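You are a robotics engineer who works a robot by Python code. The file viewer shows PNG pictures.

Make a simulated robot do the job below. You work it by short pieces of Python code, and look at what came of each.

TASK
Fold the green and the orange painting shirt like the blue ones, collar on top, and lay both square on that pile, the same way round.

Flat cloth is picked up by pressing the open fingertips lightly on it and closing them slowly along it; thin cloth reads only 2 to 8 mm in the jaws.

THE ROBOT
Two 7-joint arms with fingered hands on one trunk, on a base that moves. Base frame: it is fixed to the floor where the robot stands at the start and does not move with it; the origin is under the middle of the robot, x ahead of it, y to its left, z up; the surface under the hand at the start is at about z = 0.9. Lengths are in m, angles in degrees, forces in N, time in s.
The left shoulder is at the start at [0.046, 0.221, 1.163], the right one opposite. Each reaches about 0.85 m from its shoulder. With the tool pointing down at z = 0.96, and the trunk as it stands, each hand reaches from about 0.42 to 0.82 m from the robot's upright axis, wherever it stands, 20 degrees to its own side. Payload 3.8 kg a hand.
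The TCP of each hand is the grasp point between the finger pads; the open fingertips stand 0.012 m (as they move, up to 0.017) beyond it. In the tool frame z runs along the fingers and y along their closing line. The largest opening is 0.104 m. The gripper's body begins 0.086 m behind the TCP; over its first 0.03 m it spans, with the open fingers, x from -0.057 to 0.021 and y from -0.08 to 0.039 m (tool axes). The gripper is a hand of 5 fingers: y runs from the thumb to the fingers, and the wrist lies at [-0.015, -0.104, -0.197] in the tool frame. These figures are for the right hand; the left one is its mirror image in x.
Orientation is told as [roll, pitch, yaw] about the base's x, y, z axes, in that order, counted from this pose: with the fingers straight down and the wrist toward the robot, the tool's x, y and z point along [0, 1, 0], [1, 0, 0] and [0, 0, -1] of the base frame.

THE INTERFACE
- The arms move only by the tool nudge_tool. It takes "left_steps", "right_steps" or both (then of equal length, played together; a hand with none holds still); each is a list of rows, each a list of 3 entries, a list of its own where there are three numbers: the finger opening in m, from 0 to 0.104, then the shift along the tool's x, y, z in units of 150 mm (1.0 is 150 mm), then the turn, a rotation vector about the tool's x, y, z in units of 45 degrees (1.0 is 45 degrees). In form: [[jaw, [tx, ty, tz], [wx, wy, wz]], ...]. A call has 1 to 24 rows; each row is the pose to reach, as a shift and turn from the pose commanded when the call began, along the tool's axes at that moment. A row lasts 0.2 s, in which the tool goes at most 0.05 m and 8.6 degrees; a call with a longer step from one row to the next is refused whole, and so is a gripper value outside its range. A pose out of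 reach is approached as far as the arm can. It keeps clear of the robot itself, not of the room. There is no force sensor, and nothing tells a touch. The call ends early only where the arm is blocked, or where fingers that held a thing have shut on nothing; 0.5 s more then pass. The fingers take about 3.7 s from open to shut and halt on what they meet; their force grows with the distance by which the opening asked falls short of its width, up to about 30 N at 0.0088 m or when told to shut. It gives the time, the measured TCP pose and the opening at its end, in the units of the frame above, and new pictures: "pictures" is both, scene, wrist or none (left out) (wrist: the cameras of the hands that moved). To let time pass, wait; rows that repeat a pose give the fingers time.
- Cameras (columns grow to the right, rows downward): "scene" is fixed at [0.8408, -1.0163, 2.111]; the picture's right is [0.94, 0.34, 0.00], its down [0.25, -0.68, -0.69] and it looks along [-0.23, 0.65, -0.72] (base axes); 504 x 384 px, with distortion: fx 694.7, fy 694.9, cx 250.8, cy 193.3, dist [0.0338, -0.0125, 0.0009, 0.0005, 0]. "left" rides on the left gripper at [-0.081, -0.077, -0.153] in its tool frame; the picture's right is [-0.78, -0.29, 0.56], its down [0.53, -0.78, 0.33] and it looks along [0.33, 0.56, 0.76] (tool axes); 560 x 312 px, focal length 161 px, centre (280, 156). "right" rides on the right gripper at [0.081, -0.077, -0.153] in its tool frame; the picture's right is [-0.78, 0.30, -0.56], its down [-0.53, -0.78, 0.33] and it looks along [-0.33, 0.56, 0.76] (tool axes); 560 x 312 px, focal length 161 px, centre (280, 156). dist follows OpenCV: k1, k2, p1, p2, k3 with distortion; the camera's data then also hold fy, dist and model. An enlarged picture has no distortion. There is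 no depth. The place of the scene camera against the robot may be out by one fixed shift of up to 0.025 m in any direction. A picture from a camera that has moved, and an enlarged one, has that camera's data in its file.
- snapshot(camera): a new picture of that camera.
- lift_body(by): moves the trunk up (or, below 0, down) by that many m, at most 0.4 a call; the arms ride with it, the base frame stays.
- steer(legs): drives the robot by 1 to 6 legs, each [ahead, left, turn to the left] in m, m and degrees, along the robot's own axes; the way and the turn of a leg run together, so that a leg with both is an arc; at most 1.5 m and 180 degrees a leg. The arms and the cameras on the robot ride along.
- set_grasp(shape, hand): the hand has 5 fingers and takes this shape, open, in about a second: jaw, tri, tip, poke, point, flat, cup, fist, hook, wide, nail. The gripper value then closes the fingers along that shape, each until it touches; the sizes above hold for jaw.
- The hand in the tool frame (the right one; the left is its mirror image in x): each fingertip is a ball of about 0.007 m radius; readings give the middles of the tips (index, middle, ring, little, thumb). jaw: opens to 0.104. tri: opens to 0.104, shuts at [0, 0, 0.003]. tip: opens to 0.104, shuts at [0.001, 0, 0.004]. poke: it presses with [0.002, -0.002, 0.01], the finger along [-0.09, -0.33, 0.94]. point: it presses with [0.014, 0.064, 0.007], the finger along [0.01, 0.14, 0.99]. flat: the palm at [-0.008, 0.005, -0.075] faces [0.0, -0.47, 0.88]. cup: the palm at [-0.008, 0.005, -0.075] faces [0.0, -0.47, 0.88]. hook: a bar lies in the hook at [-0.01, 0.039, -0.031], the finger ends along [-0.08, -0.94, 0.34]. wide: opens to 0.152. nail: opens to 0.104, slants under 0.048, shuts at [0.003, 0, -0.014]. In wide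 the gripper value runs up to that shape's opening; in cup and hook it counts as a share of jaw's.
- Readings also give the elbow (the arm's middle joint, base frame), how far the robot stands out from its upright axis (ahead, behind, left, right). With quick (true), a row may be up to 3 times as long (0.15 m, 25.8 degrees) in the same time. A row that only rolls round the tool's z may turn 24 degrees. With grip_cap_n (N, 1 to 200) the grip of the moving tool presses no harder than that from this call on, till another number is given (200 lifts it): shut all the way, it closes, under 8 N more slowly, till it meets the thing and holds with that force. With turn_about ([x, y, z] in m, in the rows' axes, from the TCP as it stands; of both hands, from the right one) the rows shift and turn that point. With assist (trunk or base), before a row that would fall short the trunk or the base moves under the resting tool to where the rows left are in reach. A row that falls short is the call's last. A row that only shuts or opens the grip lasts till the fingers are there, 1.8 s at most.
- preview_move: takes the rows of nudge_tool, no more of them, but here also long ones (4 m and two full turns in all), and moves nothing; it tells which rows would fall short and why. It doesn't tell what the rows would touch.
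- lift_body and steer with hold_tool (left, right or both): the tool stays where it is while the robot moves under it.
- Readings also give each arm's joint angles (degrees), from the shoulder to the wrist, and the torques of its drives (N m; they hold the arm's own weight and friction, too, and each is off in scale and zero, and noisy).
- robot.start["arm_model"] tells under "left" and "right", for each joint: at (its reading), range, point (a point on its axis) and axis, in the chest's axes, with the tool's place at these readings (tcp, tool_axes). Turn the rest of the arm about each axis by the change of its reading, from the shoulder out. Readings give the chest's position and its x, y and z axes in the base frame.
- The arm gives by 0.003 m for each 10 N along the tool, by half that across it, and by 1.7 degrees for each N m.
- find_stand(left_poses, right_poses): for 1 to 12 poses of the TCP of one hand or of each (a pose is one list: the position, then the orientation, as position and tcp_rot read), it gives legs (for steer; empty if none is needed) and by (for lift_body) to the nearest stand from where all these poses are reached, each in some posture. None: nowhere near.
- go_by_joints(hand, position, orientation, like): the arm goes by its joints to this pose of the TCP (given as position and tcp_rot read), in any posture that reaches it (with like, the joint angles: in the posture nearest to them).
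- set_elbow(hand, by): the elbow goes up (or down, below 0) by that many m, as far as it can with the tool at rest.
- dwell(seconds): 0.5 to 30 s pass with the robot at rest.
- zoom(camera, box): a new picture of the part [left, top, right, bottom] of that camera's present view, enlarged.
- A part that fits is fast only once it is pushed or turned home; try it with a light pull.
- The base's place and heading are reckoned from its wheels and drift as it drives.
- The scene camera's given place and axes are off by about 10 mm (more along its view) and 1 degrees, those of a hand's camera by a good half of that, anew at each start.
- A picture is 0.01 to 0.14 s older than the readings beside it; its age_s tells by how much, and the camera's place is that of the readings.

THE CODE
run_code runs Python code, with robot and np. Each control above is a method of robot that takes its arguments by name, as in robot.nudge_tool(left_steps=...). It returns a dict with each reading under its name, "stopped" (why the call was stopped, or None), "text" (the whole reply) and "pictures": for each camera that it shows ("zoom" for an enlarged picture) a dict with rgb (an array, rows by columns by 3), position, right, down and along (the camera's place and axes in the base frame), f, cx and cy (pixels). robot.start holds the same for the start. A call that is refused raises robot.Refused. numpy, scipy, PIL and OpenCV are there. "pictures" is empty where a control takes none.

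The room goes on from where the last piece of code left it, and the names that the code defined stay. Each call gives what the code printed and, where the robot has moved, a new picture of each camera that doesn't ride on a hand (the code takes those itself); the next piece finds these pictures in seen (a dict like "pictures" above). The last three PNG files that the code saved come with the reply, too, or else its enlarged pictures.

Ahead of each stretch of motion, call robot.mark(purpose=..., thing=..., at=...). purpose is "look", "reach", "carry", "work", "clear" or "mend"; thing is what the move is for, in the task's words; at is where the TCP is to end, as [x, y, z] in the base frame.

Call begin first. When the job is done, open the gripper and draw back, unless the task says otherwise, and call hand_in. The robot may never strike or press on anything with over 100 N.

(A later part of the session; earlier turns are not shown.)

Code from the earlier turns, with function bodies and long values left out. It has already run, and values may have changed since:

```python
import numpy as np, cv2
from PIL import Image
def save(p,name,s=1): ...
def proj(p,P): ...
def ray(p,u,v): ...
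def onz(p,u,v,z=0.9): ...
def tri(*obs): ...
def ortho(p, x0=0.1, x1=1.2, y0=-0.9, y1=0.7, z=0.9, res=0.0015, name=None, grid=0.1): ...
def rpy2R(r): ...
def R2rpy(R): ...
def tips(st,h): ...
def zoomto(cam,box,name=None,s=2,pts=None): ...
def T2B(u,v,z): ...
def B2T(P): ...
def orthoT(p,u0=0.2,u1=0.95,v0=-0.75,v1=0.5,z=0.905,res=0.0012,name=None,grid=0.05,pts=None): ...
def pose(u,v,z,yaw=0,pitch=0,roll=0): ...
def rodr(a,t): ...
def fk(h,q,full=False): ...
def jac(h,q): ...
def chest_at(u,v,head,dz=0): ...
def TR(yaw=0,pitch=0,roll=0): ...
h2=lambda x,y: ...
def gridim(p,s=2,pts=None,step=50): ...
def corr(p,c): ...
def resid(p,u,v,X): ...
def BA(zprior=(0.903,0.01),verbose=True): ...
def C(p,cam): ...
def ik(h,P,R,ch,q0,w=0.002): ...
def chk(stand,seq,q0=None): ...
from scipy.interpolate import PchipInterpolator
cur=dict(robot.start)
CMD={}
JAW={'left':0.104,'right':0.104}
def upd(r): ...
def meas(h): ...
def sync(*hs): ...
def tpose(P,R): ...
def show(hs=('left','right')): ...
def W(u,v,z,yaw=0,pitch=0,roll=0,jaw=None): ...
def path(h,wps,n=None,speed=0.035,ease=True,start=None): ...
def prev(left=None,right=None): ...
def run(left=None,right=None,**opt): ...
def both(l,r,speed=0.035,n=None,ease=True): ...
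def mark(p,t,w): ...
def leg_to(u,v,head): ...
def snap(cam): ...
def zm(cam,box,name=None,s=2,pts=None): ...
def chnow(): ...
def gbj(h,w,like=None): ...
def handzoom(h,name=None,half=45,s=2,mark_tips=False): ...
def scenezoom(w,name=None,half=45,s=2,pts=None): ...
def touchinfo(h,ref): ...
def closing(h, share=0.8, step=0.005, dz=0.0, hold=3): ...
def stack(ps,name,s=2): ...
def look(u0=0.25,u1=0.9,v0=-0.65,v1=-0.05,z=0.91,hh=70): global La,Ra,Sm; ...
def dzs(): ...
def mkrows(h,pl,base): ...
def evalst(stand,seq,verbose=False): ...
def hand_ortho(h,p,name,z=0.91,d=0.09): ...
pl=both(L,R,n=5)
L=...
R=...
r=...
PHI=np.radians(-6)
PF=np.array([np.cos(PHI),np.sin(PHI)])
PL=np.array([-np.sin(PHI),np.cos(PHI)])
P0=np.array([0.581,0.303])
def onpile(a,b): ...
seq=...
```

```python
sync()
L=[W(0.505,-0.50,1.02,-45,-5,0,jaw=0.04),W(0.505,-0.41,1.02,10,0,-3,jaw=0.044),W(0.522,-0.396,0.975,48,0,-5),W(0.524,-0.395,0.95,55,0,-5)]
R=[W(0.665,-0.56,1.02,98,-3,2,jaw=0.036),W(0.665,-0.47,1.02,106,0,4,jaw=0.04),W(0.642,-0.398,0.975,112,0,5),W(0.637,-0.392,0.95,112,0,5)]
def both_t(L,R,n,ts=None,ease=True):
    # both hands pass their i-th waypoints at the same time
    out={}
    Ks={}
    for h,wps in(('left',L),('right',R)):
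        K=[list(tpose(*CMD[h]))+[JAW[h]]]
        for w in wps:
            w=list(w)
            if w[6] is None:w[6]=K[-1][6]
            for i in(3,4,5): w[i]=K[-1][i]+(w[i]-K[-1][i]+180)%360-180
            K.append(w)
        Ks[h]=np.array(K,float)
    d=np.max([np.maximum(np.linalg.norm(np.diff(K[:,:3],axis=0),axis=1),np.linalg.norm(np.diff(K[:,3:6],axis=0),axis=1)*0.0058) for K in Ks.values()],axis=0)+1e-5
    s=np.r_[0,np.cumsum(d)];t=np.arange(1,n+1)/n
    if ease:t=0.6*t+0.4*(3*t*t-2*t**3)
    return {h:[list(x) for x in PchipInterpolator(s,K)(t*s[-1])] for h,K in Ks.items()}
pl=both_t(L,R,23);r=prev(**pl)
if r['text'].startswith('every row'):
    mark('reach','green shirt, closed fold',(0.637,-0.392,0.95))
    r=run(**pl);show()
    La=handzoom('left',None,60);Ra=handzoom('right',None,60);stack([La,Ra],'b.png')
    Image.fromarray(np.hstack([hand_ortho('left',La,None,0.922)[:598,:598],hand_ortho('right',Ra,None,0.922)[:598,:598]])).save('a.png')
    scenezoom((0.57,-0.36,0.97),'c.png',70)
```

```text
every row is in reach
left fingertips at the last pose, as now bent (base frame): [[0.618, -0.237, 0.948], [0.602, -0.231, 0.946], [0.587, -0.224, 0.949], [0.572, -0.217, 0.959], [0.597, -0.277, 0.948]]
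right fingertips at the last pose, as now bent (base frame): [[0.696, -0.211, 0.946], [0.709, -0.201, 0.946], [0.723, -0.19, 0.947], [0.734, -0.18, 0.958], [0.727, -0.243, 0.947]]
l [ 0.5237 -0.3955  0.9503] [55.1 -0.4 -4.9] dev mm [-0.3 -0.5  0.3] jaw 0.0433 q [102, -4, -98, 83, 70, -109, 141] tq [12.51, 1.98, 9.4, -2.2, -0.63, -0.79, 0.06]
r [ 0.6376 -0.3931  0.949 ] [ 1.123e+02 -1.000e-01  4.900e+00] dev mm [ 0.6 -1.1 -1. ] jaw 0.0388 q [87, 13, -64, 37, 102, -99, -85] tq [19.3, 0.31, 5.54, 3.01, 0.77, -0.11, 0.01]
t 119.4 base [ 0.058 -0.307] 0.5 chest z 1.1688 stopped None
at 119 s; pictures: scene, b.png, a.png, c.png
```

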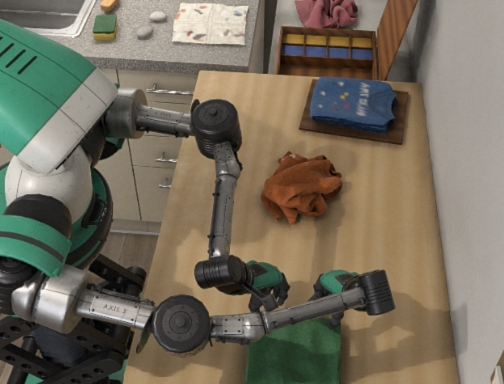

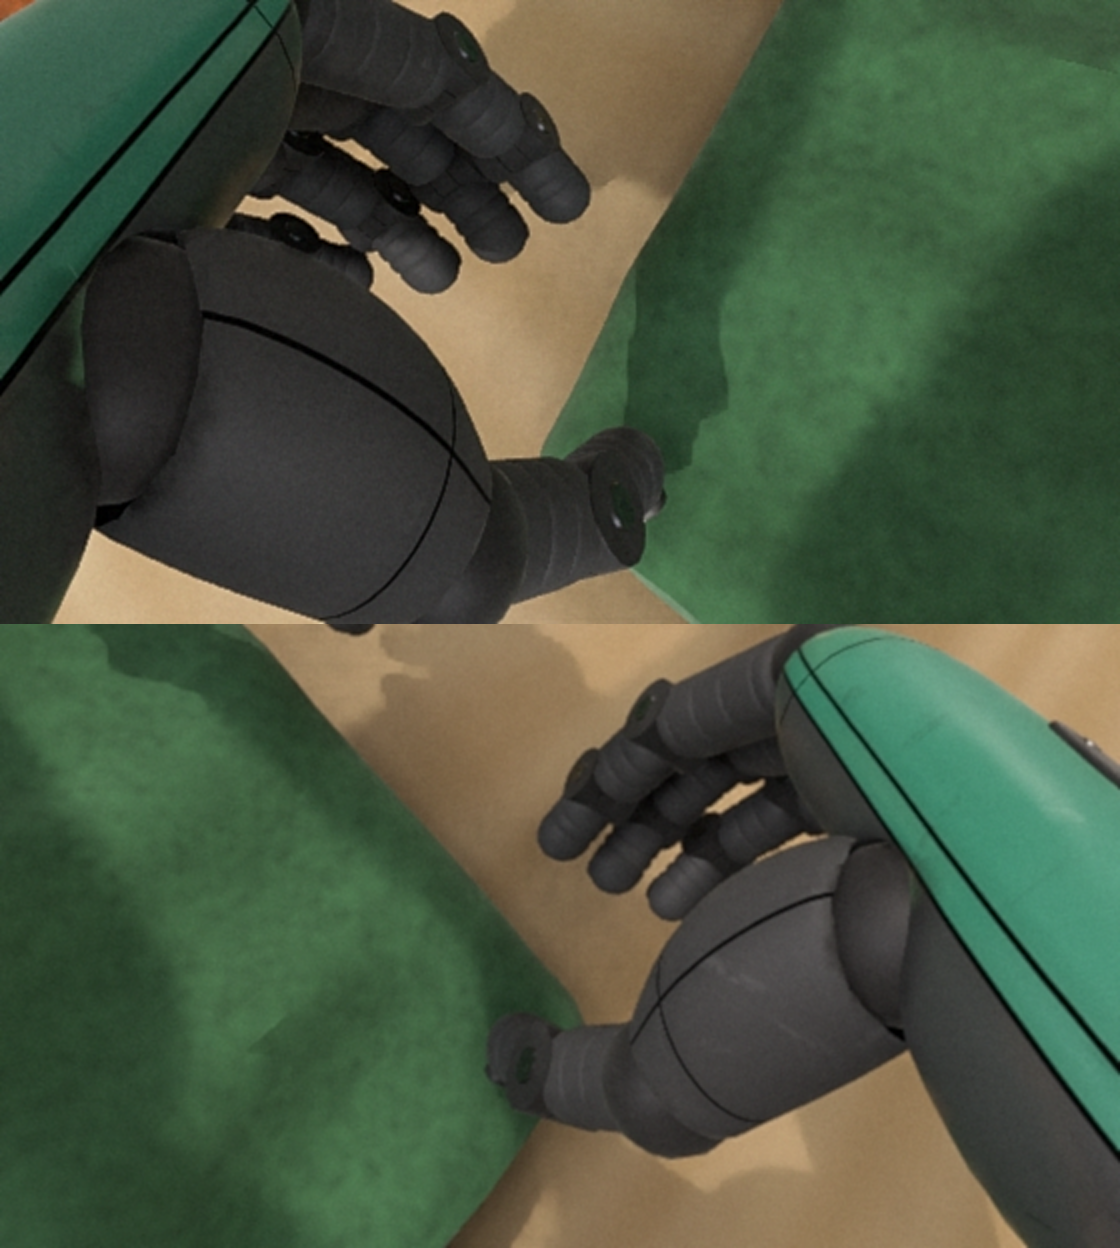

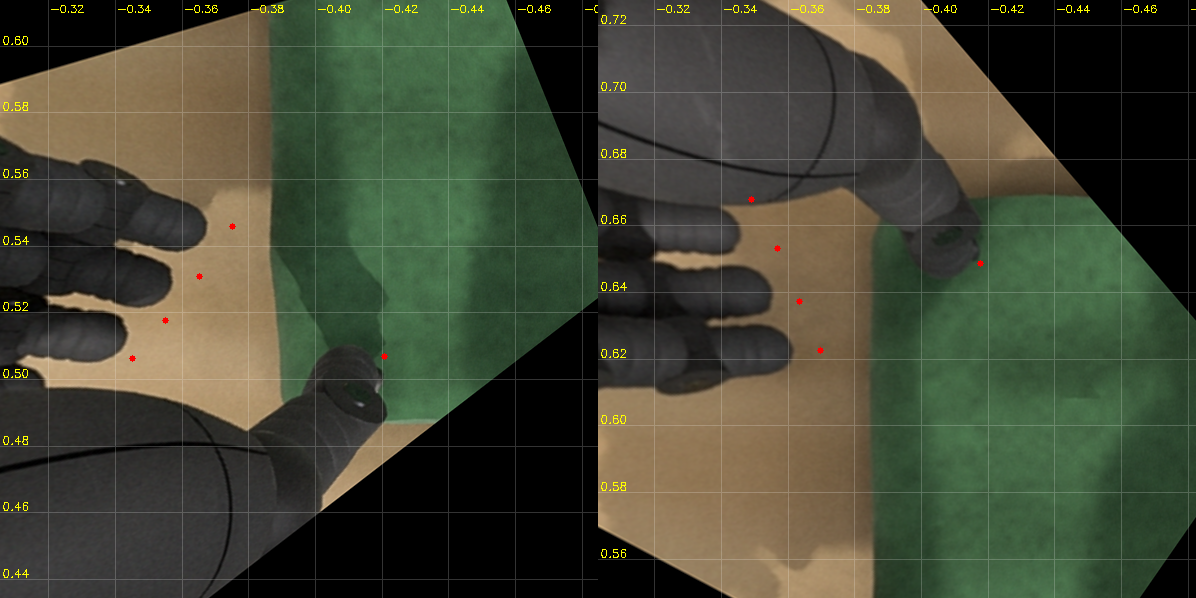

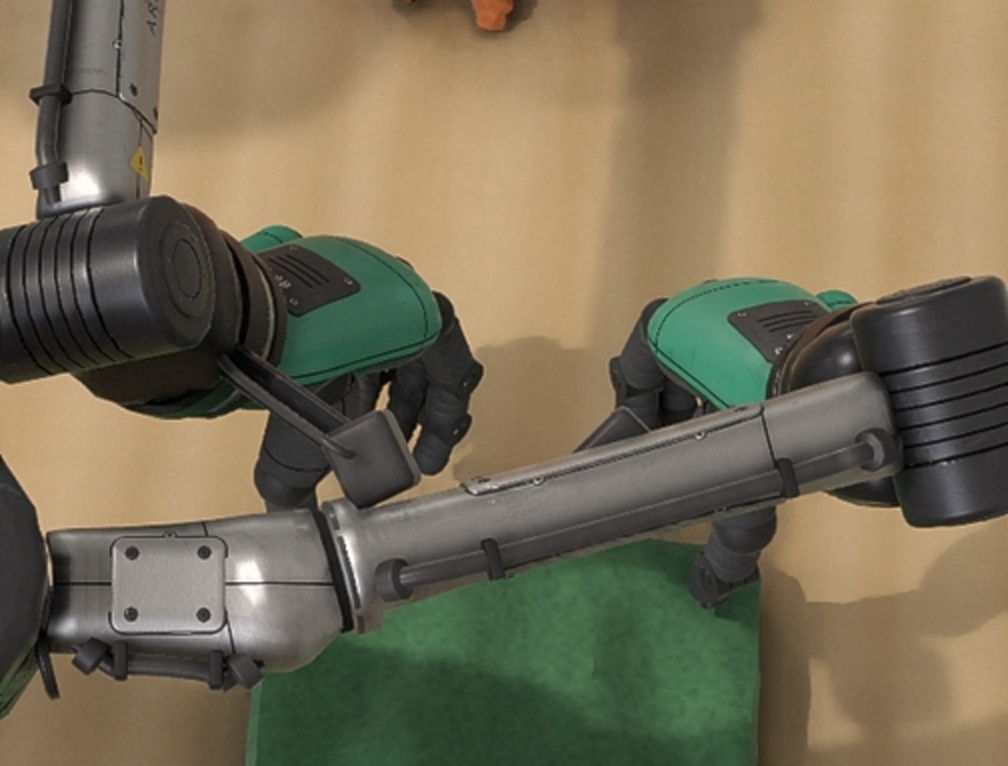

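```python
run(**both([W(0.524,-0.395,0.914,55,1,-5)],[W(0.636,-0.393,0.913,112,1,5)],n=4));print(dzs(),B2T(tips(cur,'left'))[:,2].round(4),B2T(tips(cur,'right'))[:,2].round(4))
r=run(left=closing('left',share=-0.9,step=0.004,hold=3),right=closing('right',share=-0.9,step=0.004,hold=3),grip_cap_n=15);show();print(cur['right_fingertips'],cur['left_fingertips'])
La=handzoom('left',None,55);Ra=handzoom('right',None,55);stack([La,Ra],'b.png')
scenezoom((0.57,-0.40,0.94),'c.png',60)
```

```text
{'left': np.float64(0.0050000000000000044), 'right': np.float64(0.006000000000000005)} [0.9156 0.9142 0.9161 0.9269 0.9168] [0.915  0.9127 0.9154 0.9278 0.9173]
l [ 0.5142 -0.4085  0.918 ] [55.3  0.6 -5.1] dev mm [0.5 1.2 4. ] jaw 0.0106 q [96, -6, -97, 81, 64, -109, 142] tq [10.08, -0.19, 8.11, -0.21, 0.39, -0.12, -0.16]
r [ 0.6419 -0.4066  0.9194] [112.3   1.2   4.7] dev mm [-0.2  1.4  6.4] jaw 0.0 q [85, 12, -65, 33, 100, -98, -89] tq [11.94, 0.92, 1.97, 0.79, -0.79, 0.03, -0.2]
t 124.4 base [ 0.058 -0.307] 0.5 chest z 1.1699 stopped None
[[0.0083, 0.0057, 0.0051], [-0.0115, 0.0044, 0.0055], [-0.0273, 0.001, 0.0011], [-0.0429, 0.0018, -0.0127], [0.0021, -0.0137, 0.0035]] [[-0.0061, 0.0137, 0.0037], [0.0107, 0.0113, 0.0043], [0.028, 0.008, -0.0006], [0.0427, 0.0094, -0.0124], [-0.003, -0.0052, -0.0003]]
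at 125 s; pictures: scene, b.png, c.png
```

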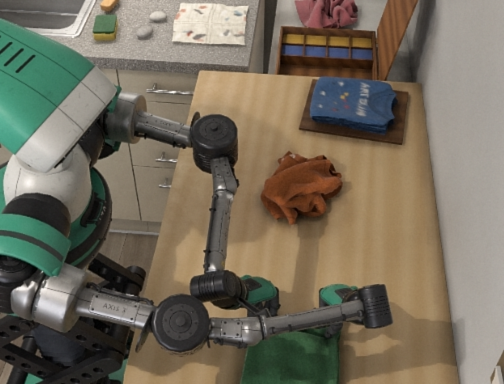

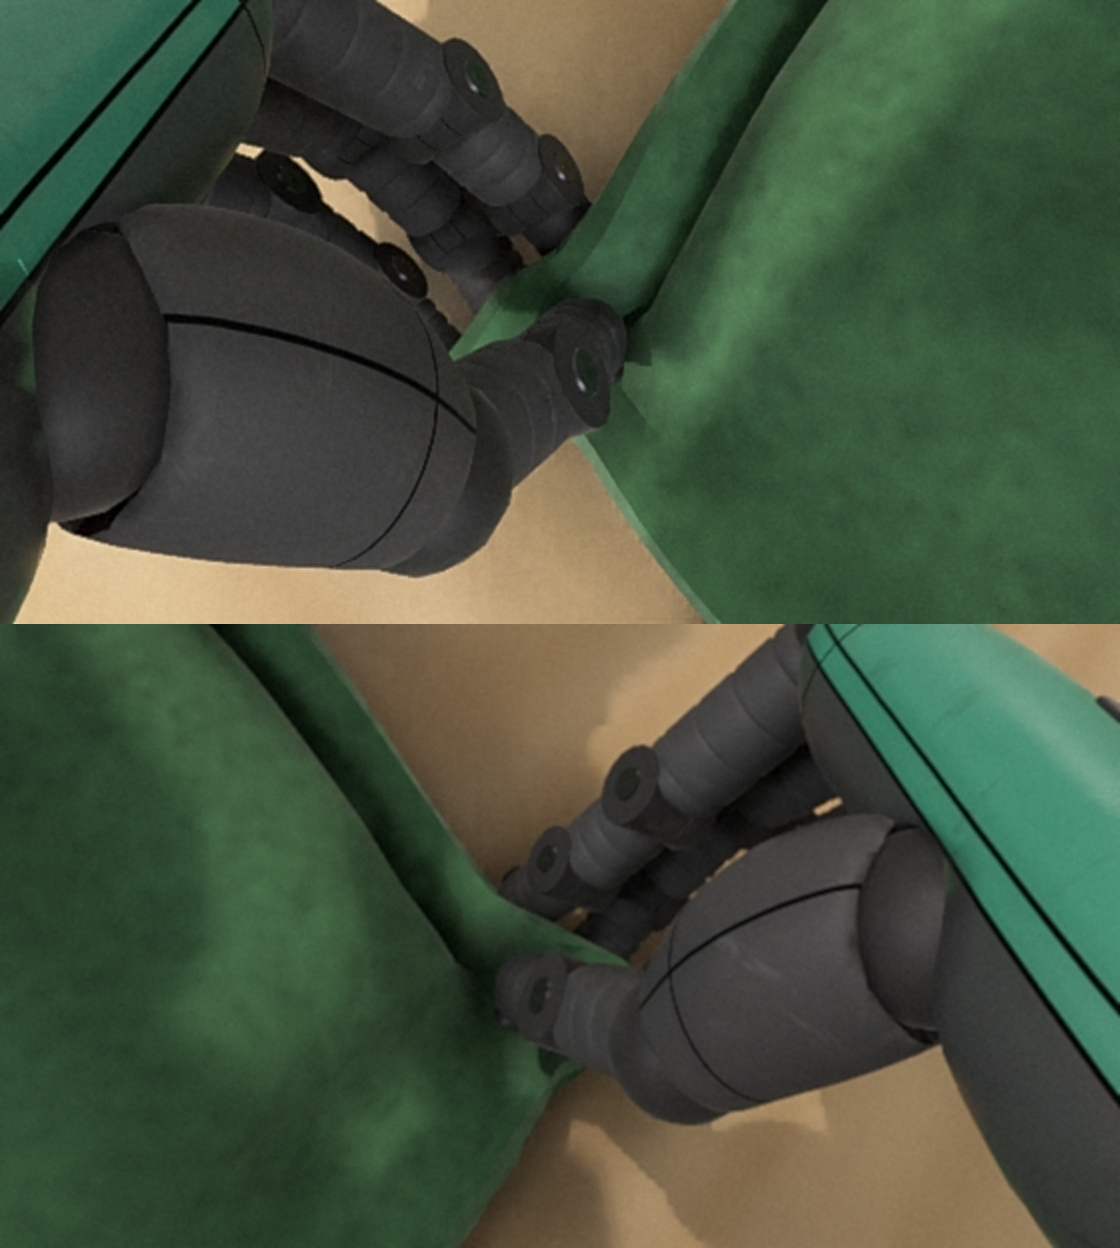

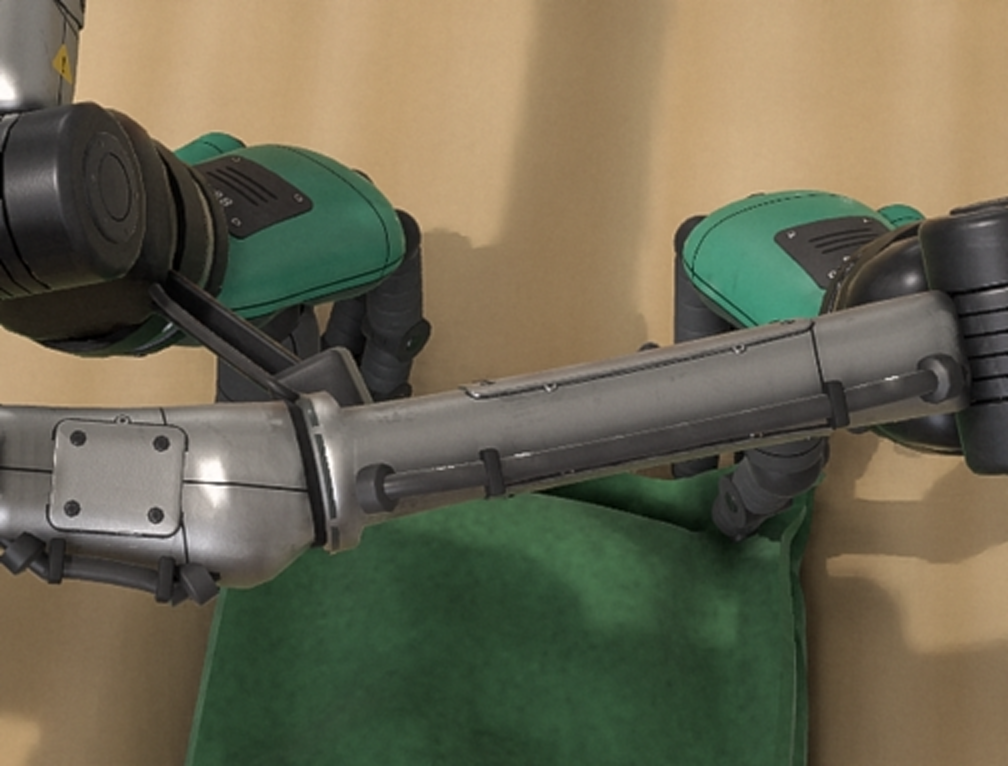

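```python
mark('carry','green shirt, to the blue pile',(*onpile(0.015,-0.0635),0.98))
r=upd(robot.lift_body(by=0.12));sync();show();print(cur['chest position'],cur['chest axes'],cur['trunk travel left (down, up)'])
La=handzoom('left',None,100);Ra=handzoom('right',None,100);stack([La,Ra],'b.png')
scenezoom((0.57,-0.43,0.98),'c.png',70)
```

```text
l [ 0.5139 -0.4095  0.9211] [55.3  0.7 -5. ] dev mm [0. 0. 0.] jaw 0.0053 q [96, -7, -98, 81, 65, -108, 142] tq [11.95, 0.22, 9.15, -0.26, 0.05, -0.78, -0.1]
r [ 0.6412 -0.4082  0.9209] [112.3   1.1   5. ] dev mm [0. 0. 0.] jaw 0.0 q [85, 12, -67, 31, 103, -97, -90] tq [17.59, 1.21, 4.12, 2.06, 0.02, 0.13, -0.16]
t 125.6 base [ 0.058 -0.307] 0.4 chest z 1.1751 stopped None
[0.1338, -0.2872, 1.1751] [[0.9619, 0.2477, -0.1153], [-0.2494, 0.9684, -0.0002], [0.1116, 0.029, 0.9933]] [-0.247, 0.21]
at 126 s; pictures: scene, b.png, c.png
```

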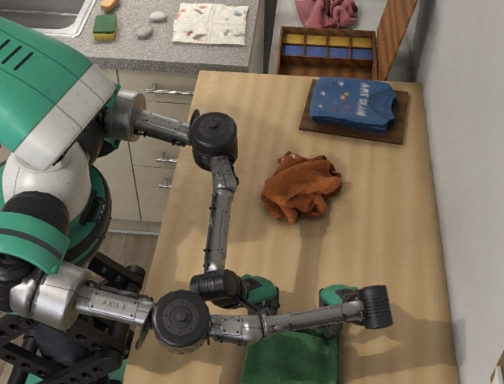

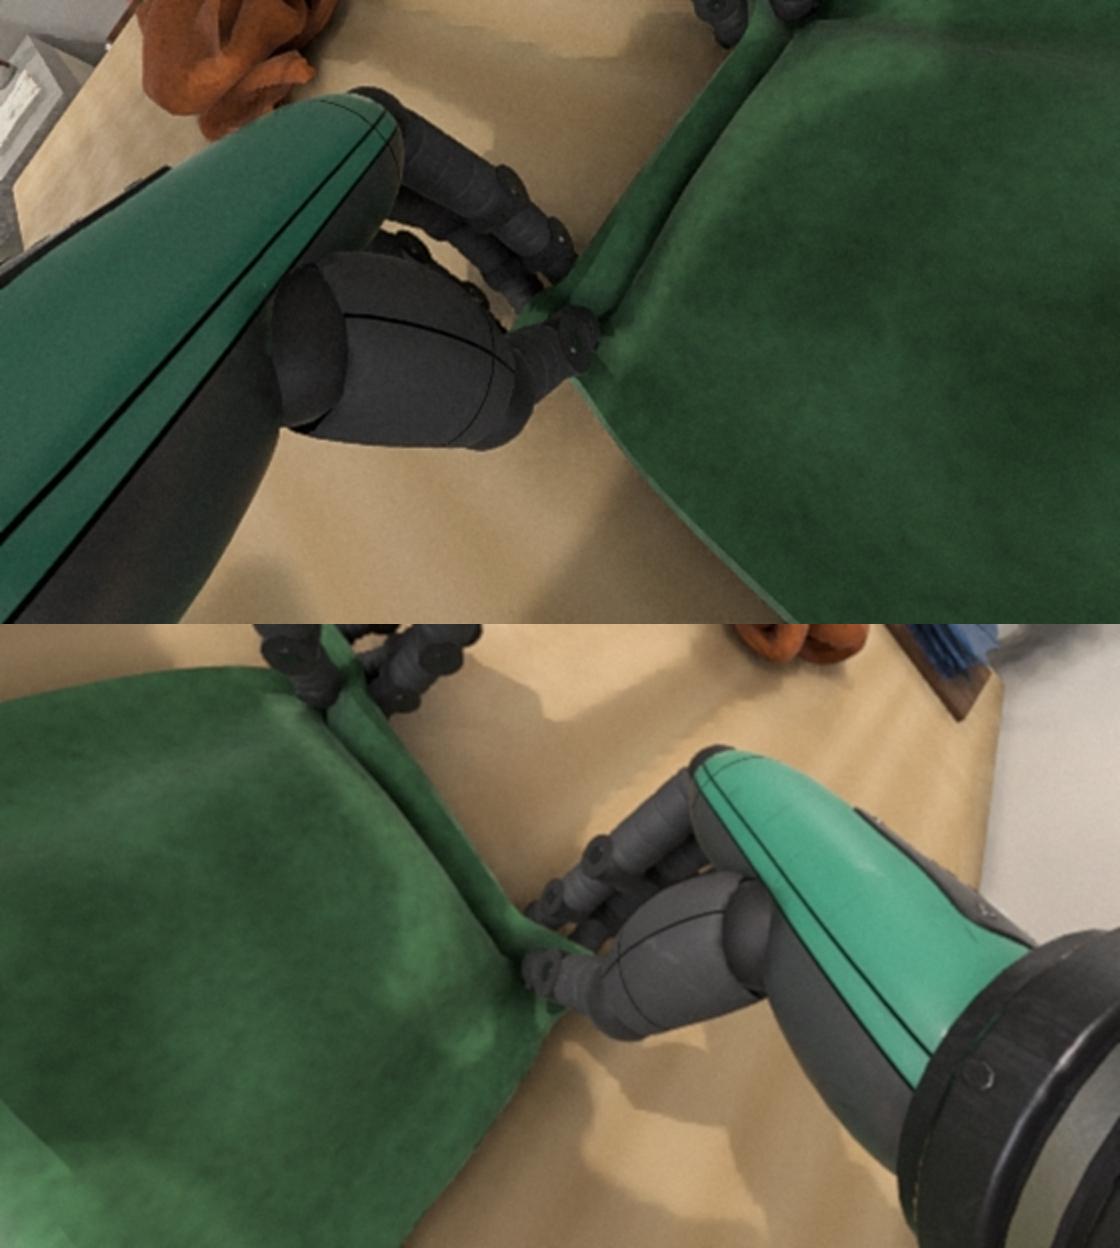

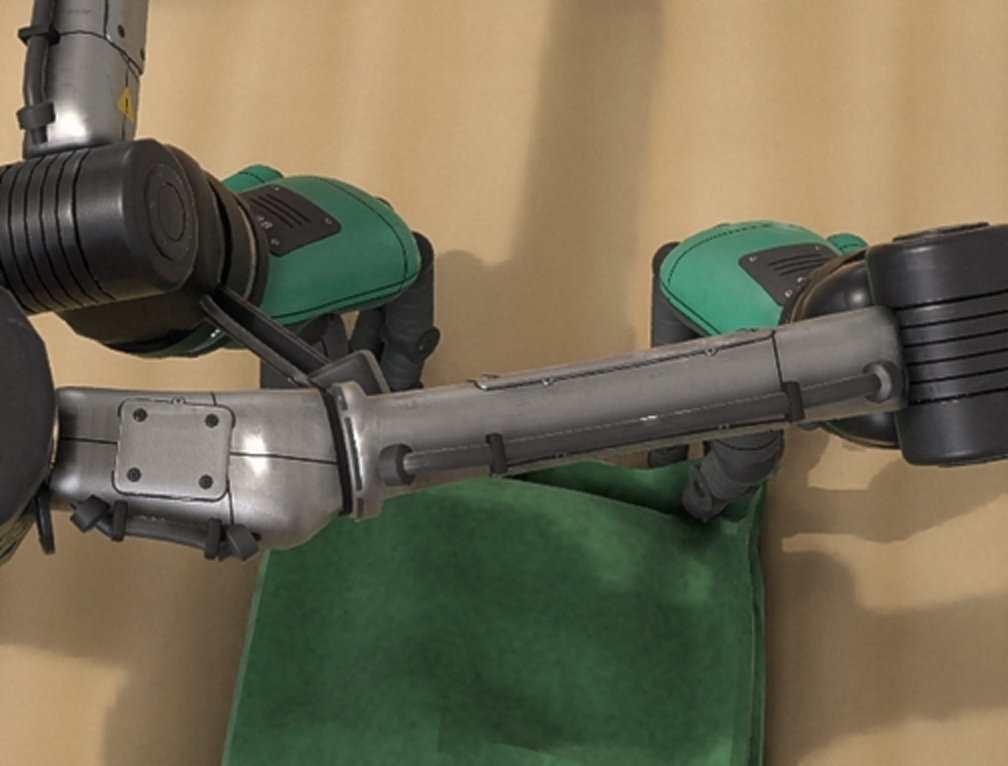

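```python
print(r['text'][-600:])
def pair(c,ang,z,yl,yr,pitch=0,rl=-5,rr=5,half=0.0635):
    # ang: direction the packet's front faces (deg); left hand lies on its left
    a=np.radians(ang);l=np.array([-np.sin(a),np.cos(a)])*half
    return W(c[0]+l[0],c[1]+l[1],z,ang+yl,pitch,rl),W(c[0]-l[0],c[1]-l[1],z,ang+yr,pitch,rr)
ws=[pair((0.5775,-0.412),90,0.97,-35,22),pair((0.5775,-0.41),90,1.08,-36,21),pair((0.575,-0.395),88,1.18,-36,21)]
pl=both_t([w[0] for w in ws],[w[1] for w in ws],14);r=prev(**pl)
```

```text
right_shape: jaw
right_fingertips: [[0.0089, 0.0027, 0.0039], [-0.0116, 0.0035, 0.0051], [-0.0273, 0.001, 0.0011], [-0.0429, 0.0018, -0.0127], [0.0017, -0.016, 0.003]]
right_joint angles: [85.3, 11.6, -67.3, 31.4, 102.6, -97.4, -90.3]
right_joint torques: [17.59, 1.21, 4.12, 2.06, 0.02, 0.13, -0.16]
right_elbow: [0.515, -0.4511, 1.1249]
trunk travel left (down, up): [-0.247, 0.21]
robot x, y, heading: [0.1313, -0.2837, 14.6]
stands out: [0.7, 0.36, 0.34, 0.32]
chest position: [0.1338, -0.2872, 1.1751]
chest axes: [[0.9619, 0.2477, -0.1153], [-0.2494, 0.9684, -0.0002], [0.1116, 0.029, 0.9933]]
right hand would fall short: row 11, 12, 13, 14 (row 11: joint 6 at its end (1 is at the shoulder); short by 0.019 m and 0.0 degrees; no clear posture reaches the last pose from here; it does with the base 0.1 m ahead and 0.0 to the left; it does with the tool turned by [16.0, -25.0, 0.0] degrees about the base axes; with assist the robot looks for a place from which the rows are in reach)
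left fingertips at the last pose, as now bent (base frame): [[0.604, -0.247, 1.175], [0.587, -0.242, 1.175], [0.568, -0.241, 1.177], [0.554, -0.233, 1.189], [0.593, -0.262, 1.179]]
right fingertips at the last pose, as now bent (base frame): [[0.708, -0.232, 1.175], [0.726, -0.22, 1.172], [0.741, -0.214, 1.174], [0.753, -0.203, 1.187], [0.724, -0.243, 1.175]]
at 126 s; pictures: scene
```

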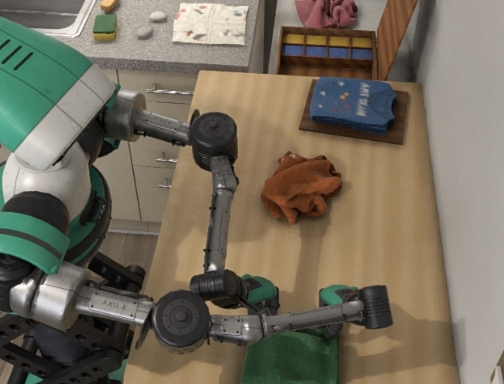

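```python
ws=[pair((0.5775,-0.412),90,0.97,-35,21,0,-5,4),pair((0.575,-0.41),87,1.07,-35,17,0,-4,1),pair((0.568,-0.39),76,1.17,-31,17,0,-4,2),pair((0.562,-0.37),60,1.205,-28,20,-3,-4,3)]
pl=both_t([w[0] for w in ws],[w[1] for w in ws],19);r=prev(**pl)
if r['text'].startswith('every row'):
    r=run(**pl);show()
    La=snap('left');Ra=snap('right');stack([La,Ra],'b.png')
    scenezoom((0.57,-0.38,1.08),'c.png',85)
```

```text
every row is in reach
left fingertips at the last pose, as now bent (base frame): [[0.589, -0.2, 1.201], [0.575, -0.189, 1.201], [0.557, -0.182, 1.203], [0.547, -0.17, 1.215], [0.573, -0.21, 1.204]]
right fingertips at the last pose, as now bent (base frame): [[0.689, -0.236, 1.199], [0.709, -0.235, 1.197], [0.726, -0.237, 1.2], [0.741, -0.234, 1.214], [0.697, -0.254, 1.199]]
l [ 0.508  -0.3393  1.2046] [32.1 -3.1 -4. ] dev mm [ 1.  -1.  -0.4] jaw 0.0049 q [140, 12, -96, 93, 93, -102, 108] tq [11.18, 4.51, 7.92, -4.97, -0.78, -0.7, 0.03]
r [ 0.6179 -0.4018  1.2027] [80.  -3.2  3. ] dev mm [ 0.9 -0.  -2.3] jaw 0.0 q [104, 26, -58, 60, 107, -95, -37] tq [17.64, 0.13, 6.71, 0.93, 0.19, 0.47, -0.14]
t 130.3 base [ 0.058 -0.307] 0.5 chest z 1.174 stopped None
at 131 s; pictures: scene, b.png, c.png
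```

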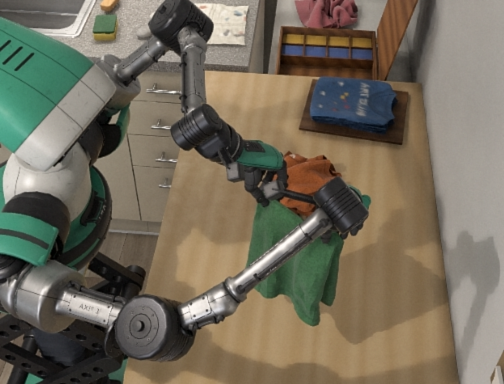

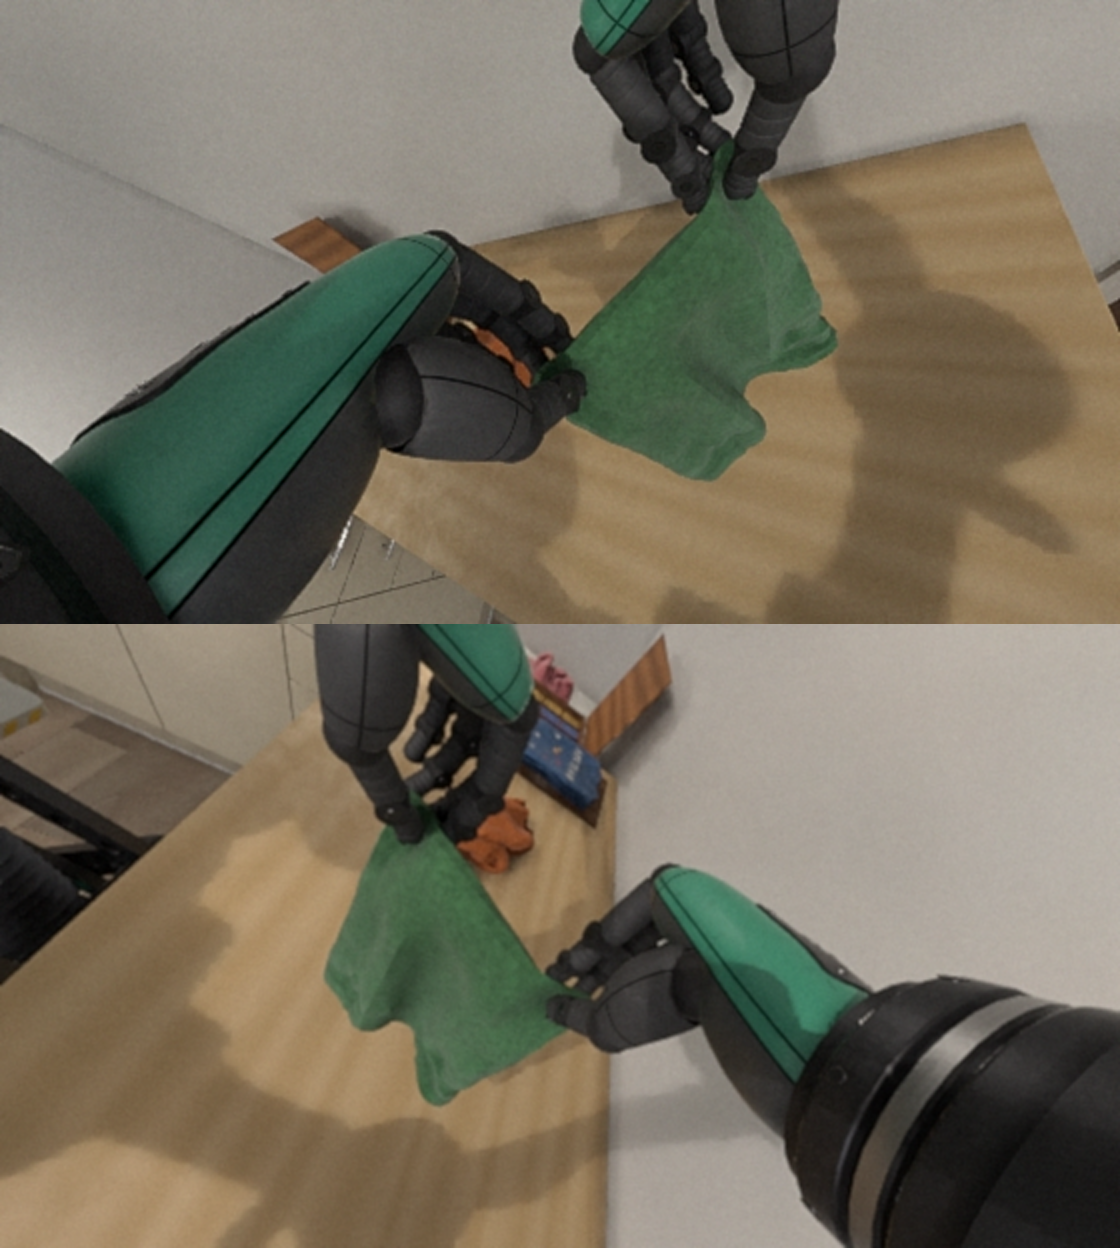

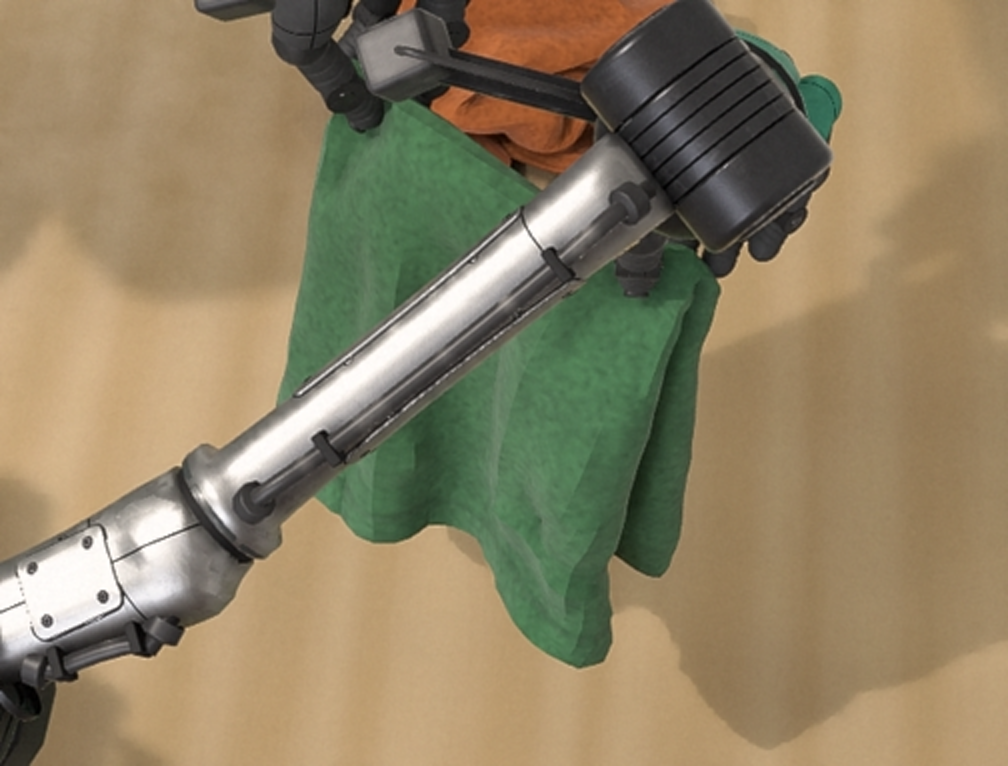

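```python
ws=[pair((0.585,-0.335),30,1.23,-24,23,-9,-4,3),pair((0.64,-0.29),0,1.24,-18,26,-16,-3,2),pair((0.70,-0.262),-19.5,1.24,-14,28,-24,-2,2)]
pl=both_t([w[0] for w in ws],[w[1] for w in ws],18);r=prev(**pl)
seq={'left':[pair(onpile(0.215,0),-6,1.17,-14,28,-32,-2,2)[0][:6],pair(onpile(0.015,0),-6,0.98,-14,28,-35,-2,2)[0][:6]],'right':[pair(onpile(0.215,0),-6,1.17,-14,28,-32,-2,2)[1][:6],pair(onpile(0.015,0),-6,0.98,-14,28,-35,-2,2)[1][:6]]}
for s in[(0.055,0.04,14,0),(0.055,0.06,12,0)]: print(s,evalst(s,{h:[tuple(np.round(x,3).tolist()) for x in v] for h,v in seq.items()},True))
if r['text'].startswith('every row'):
    r=run(**pl);show()
    La=snap('left');Ra=snap('right');stack([La,Ra],'b.png')
    scenezoom((0.68,-0.27,1.13),'c.png',85)
```

```text
every row is in reach
left fingertips at the last pose, as now bent (base frame): [[0.76, -0.032, 1.241], [0.764, -0.014, 1.24], [0.762, 0.005, 1.241], [0.764, 0.02, 1.253], [0.744, -0.023, 1.237]]
right fingertips at the last pose, as now bent (base frame): [[0.738, -0.136, 1.235], [0.748, -0.155, 1.234], [0.75, -0.172, 1.236], [0.753, -0.187, 1.249], [0.728, -0.15, 1.229]]
  l (0.801, 0.344, 1.17, -20.0, -32.0, -2.0) err 0.000 0.0 mar 25 j4 [97, 12, -42, 28, 81, -50, -33] elb [0.32, 0.38, 1.19]
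  l (0.603, 0.365, 0.98, -20.0, -35.0, -2.0) err 0.000 0.0 mar 40 j4 [39, 54, -31, 104, 73, -31, -9] elb [0.11, 0.52, 1.02]
  r (0.788, 0.217, 1.17, 22.0, -32.0, 2.0) err 0.000 0.0 mar 37 j2 [98, 14, -69, 63, 36, -55, 47] elb [0.44, -0.14, 1.18]
  r (0.589, 0.238, 0.98, 22.0, -35.0, 2.0) err 0.000 0.0 mar 35 j4 [57, 18, -65, 109, -9, -75, 65] elb [0.39, -0.17, 0.99]
(0.055, 0.04, 14, 0) [('left', np.float64(0.0), 26), ('right', np.float64(0.0), 35)]
  l (0.801, 0.344, 1.17, -20.0, -32.0, -2.0) err 0.000 0.0 mar 37 j4 [94, 17, -45, 40, 78, -49, -24] elb [0.32, 0.41, 1.17]
  l (0.603, 0.365, 0.98, -20.0, -35.0, -2.0) err 0.000 0.0 mar 36 j4 [40, 59, -34, 108, 67, -28, 0] elb [0.11, 0.54, 1.04]
  r (0.788, 0.217, 1.17, 22.0, -32.0, 2.0) err 0.000 0.0 mar 37 j2 [98, 14, -69, 64, 37, -54, 46] elb [0.44, -0.13, 1.18]
  r (0.589, 0.238, 0.98, 22.0, -35.0, 2.0) err 0.000 0.0 mar 33 j4 [59, 20, -67, 111, -7, -74, 66] elb [0.39, -0.17, 1.0]
(0.055, 0.06, 12, 0) [('left', np.float64(0.0), 36), ('right', np.float64(0.0), 33)]
l [ 0.7221 -0.2027  1.2386] [-33.4 -23.8  -2.1] dev mm [ 0.9 -0.6 -1.4] jaw 0.0049 q [117, 39, -85, 74, 99, -50, 4] tq [14.64, 1.48, 10.23, -2.77, -0.61, 1.14, 0.05]
r [ 0.6812 -0.3216  1.2373] [  8.6 -23.8   1.9] dev mm [ 2.4  0.2 -2.7] jaw 0.0 q [111, 26, -74, 88, 54, -75, 55] tq [16.05, 1.61, 8.41, -0.84, -0.93, 0.21, -0.14]
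t 135.4 base [ 0.058 -0.307] 0.5 chest z 1.1735 stopped None
at 137 s; pictures: scene, b.png, c.png
```

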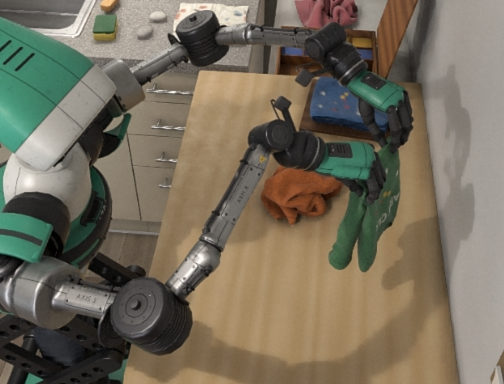

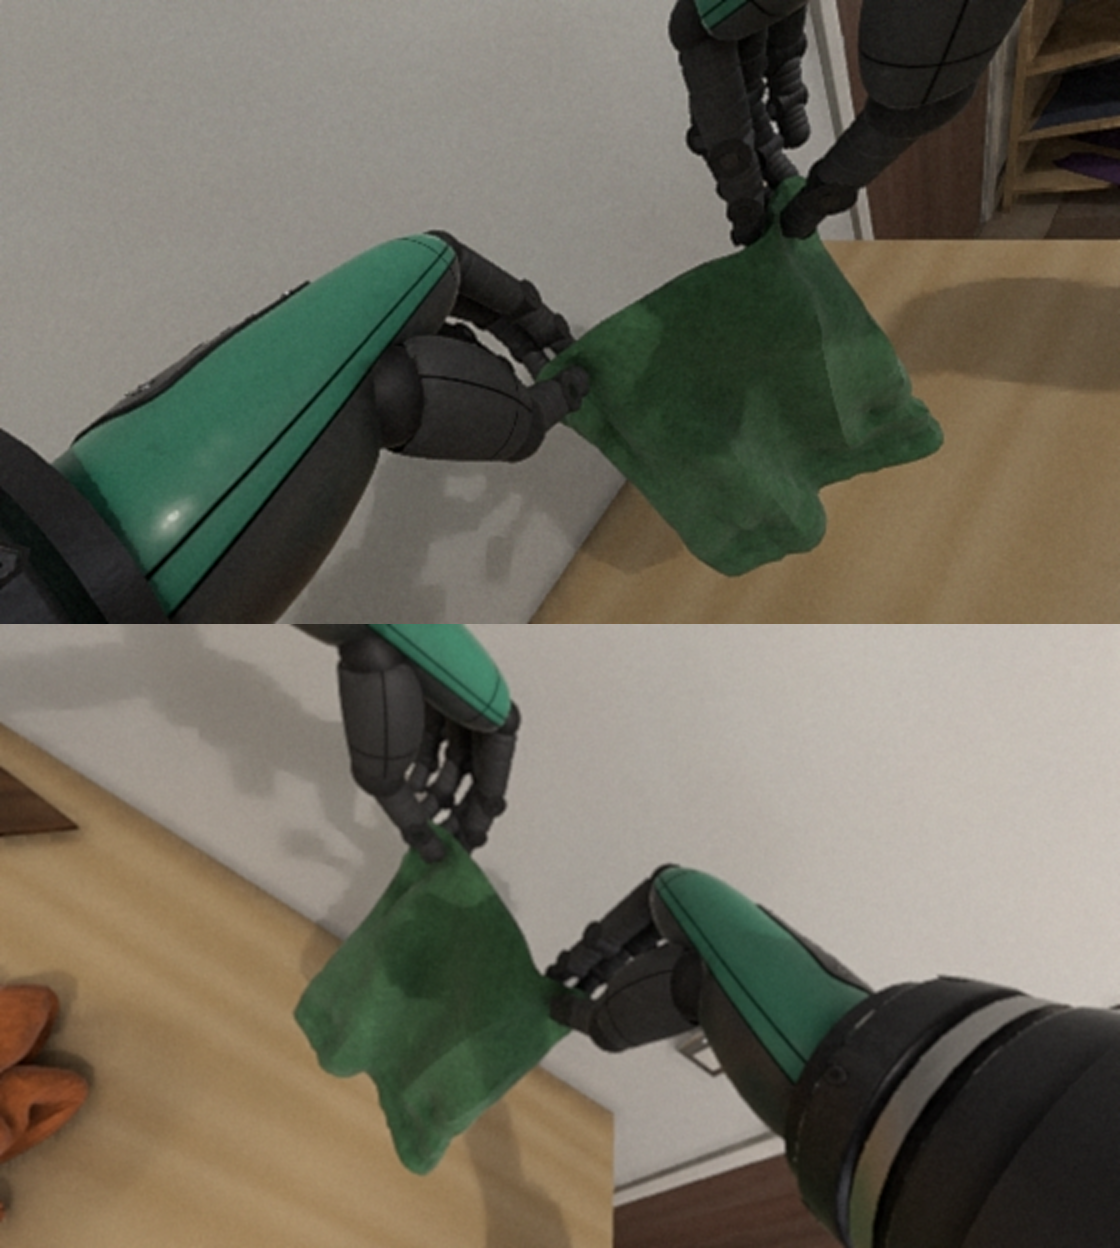

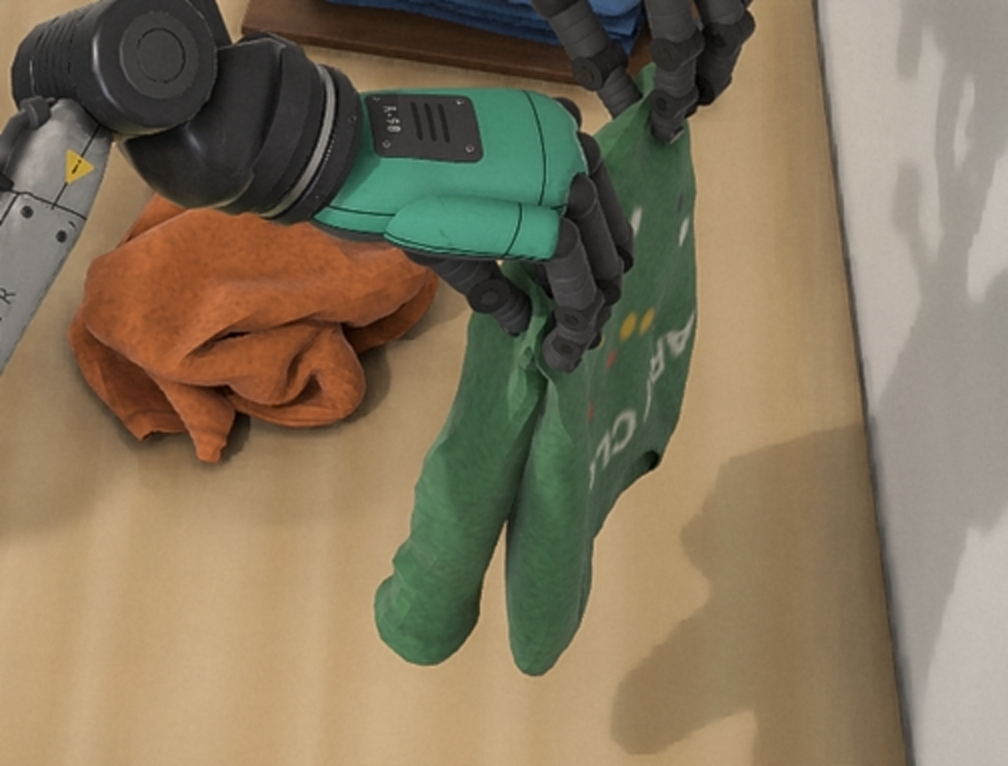

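```python
r=upd(robot.steer(legs=[leg_to(0.055,0.05,13)]));sync();show()
La=snap('left');Ra=snap('right');stack([La,Ra],'b.png')
Sm=zm('scene',[270,0,440,160],'c.png')
```

```text
l [0.68   0.2956 1.2393] [-20.9 -23.8  -2.1] dev mm [0. 0. 0.] jaw 0.0049 q [117, 39, -86, 74, 99, -50, 5] tq [14.96, 1.33, 10.12, -3.11, -0.54, 1.03, 0.01]
r [0.6654 0.1706 1.2371] [ 21.  -23.8   2. ] dev mm [0. 0. 0.] jaw 0.0 q [111, 26, -74, 88, 54, -75, 55] tq [16.62, 1.19, 8.53, -1.06, -0.88, 0.25, -0.08]
t 140.3 base [0.052 0.048] 13.0 chest z 1.1735 stopped None
at 142 s; pictures: scene, b.png, c.png
```

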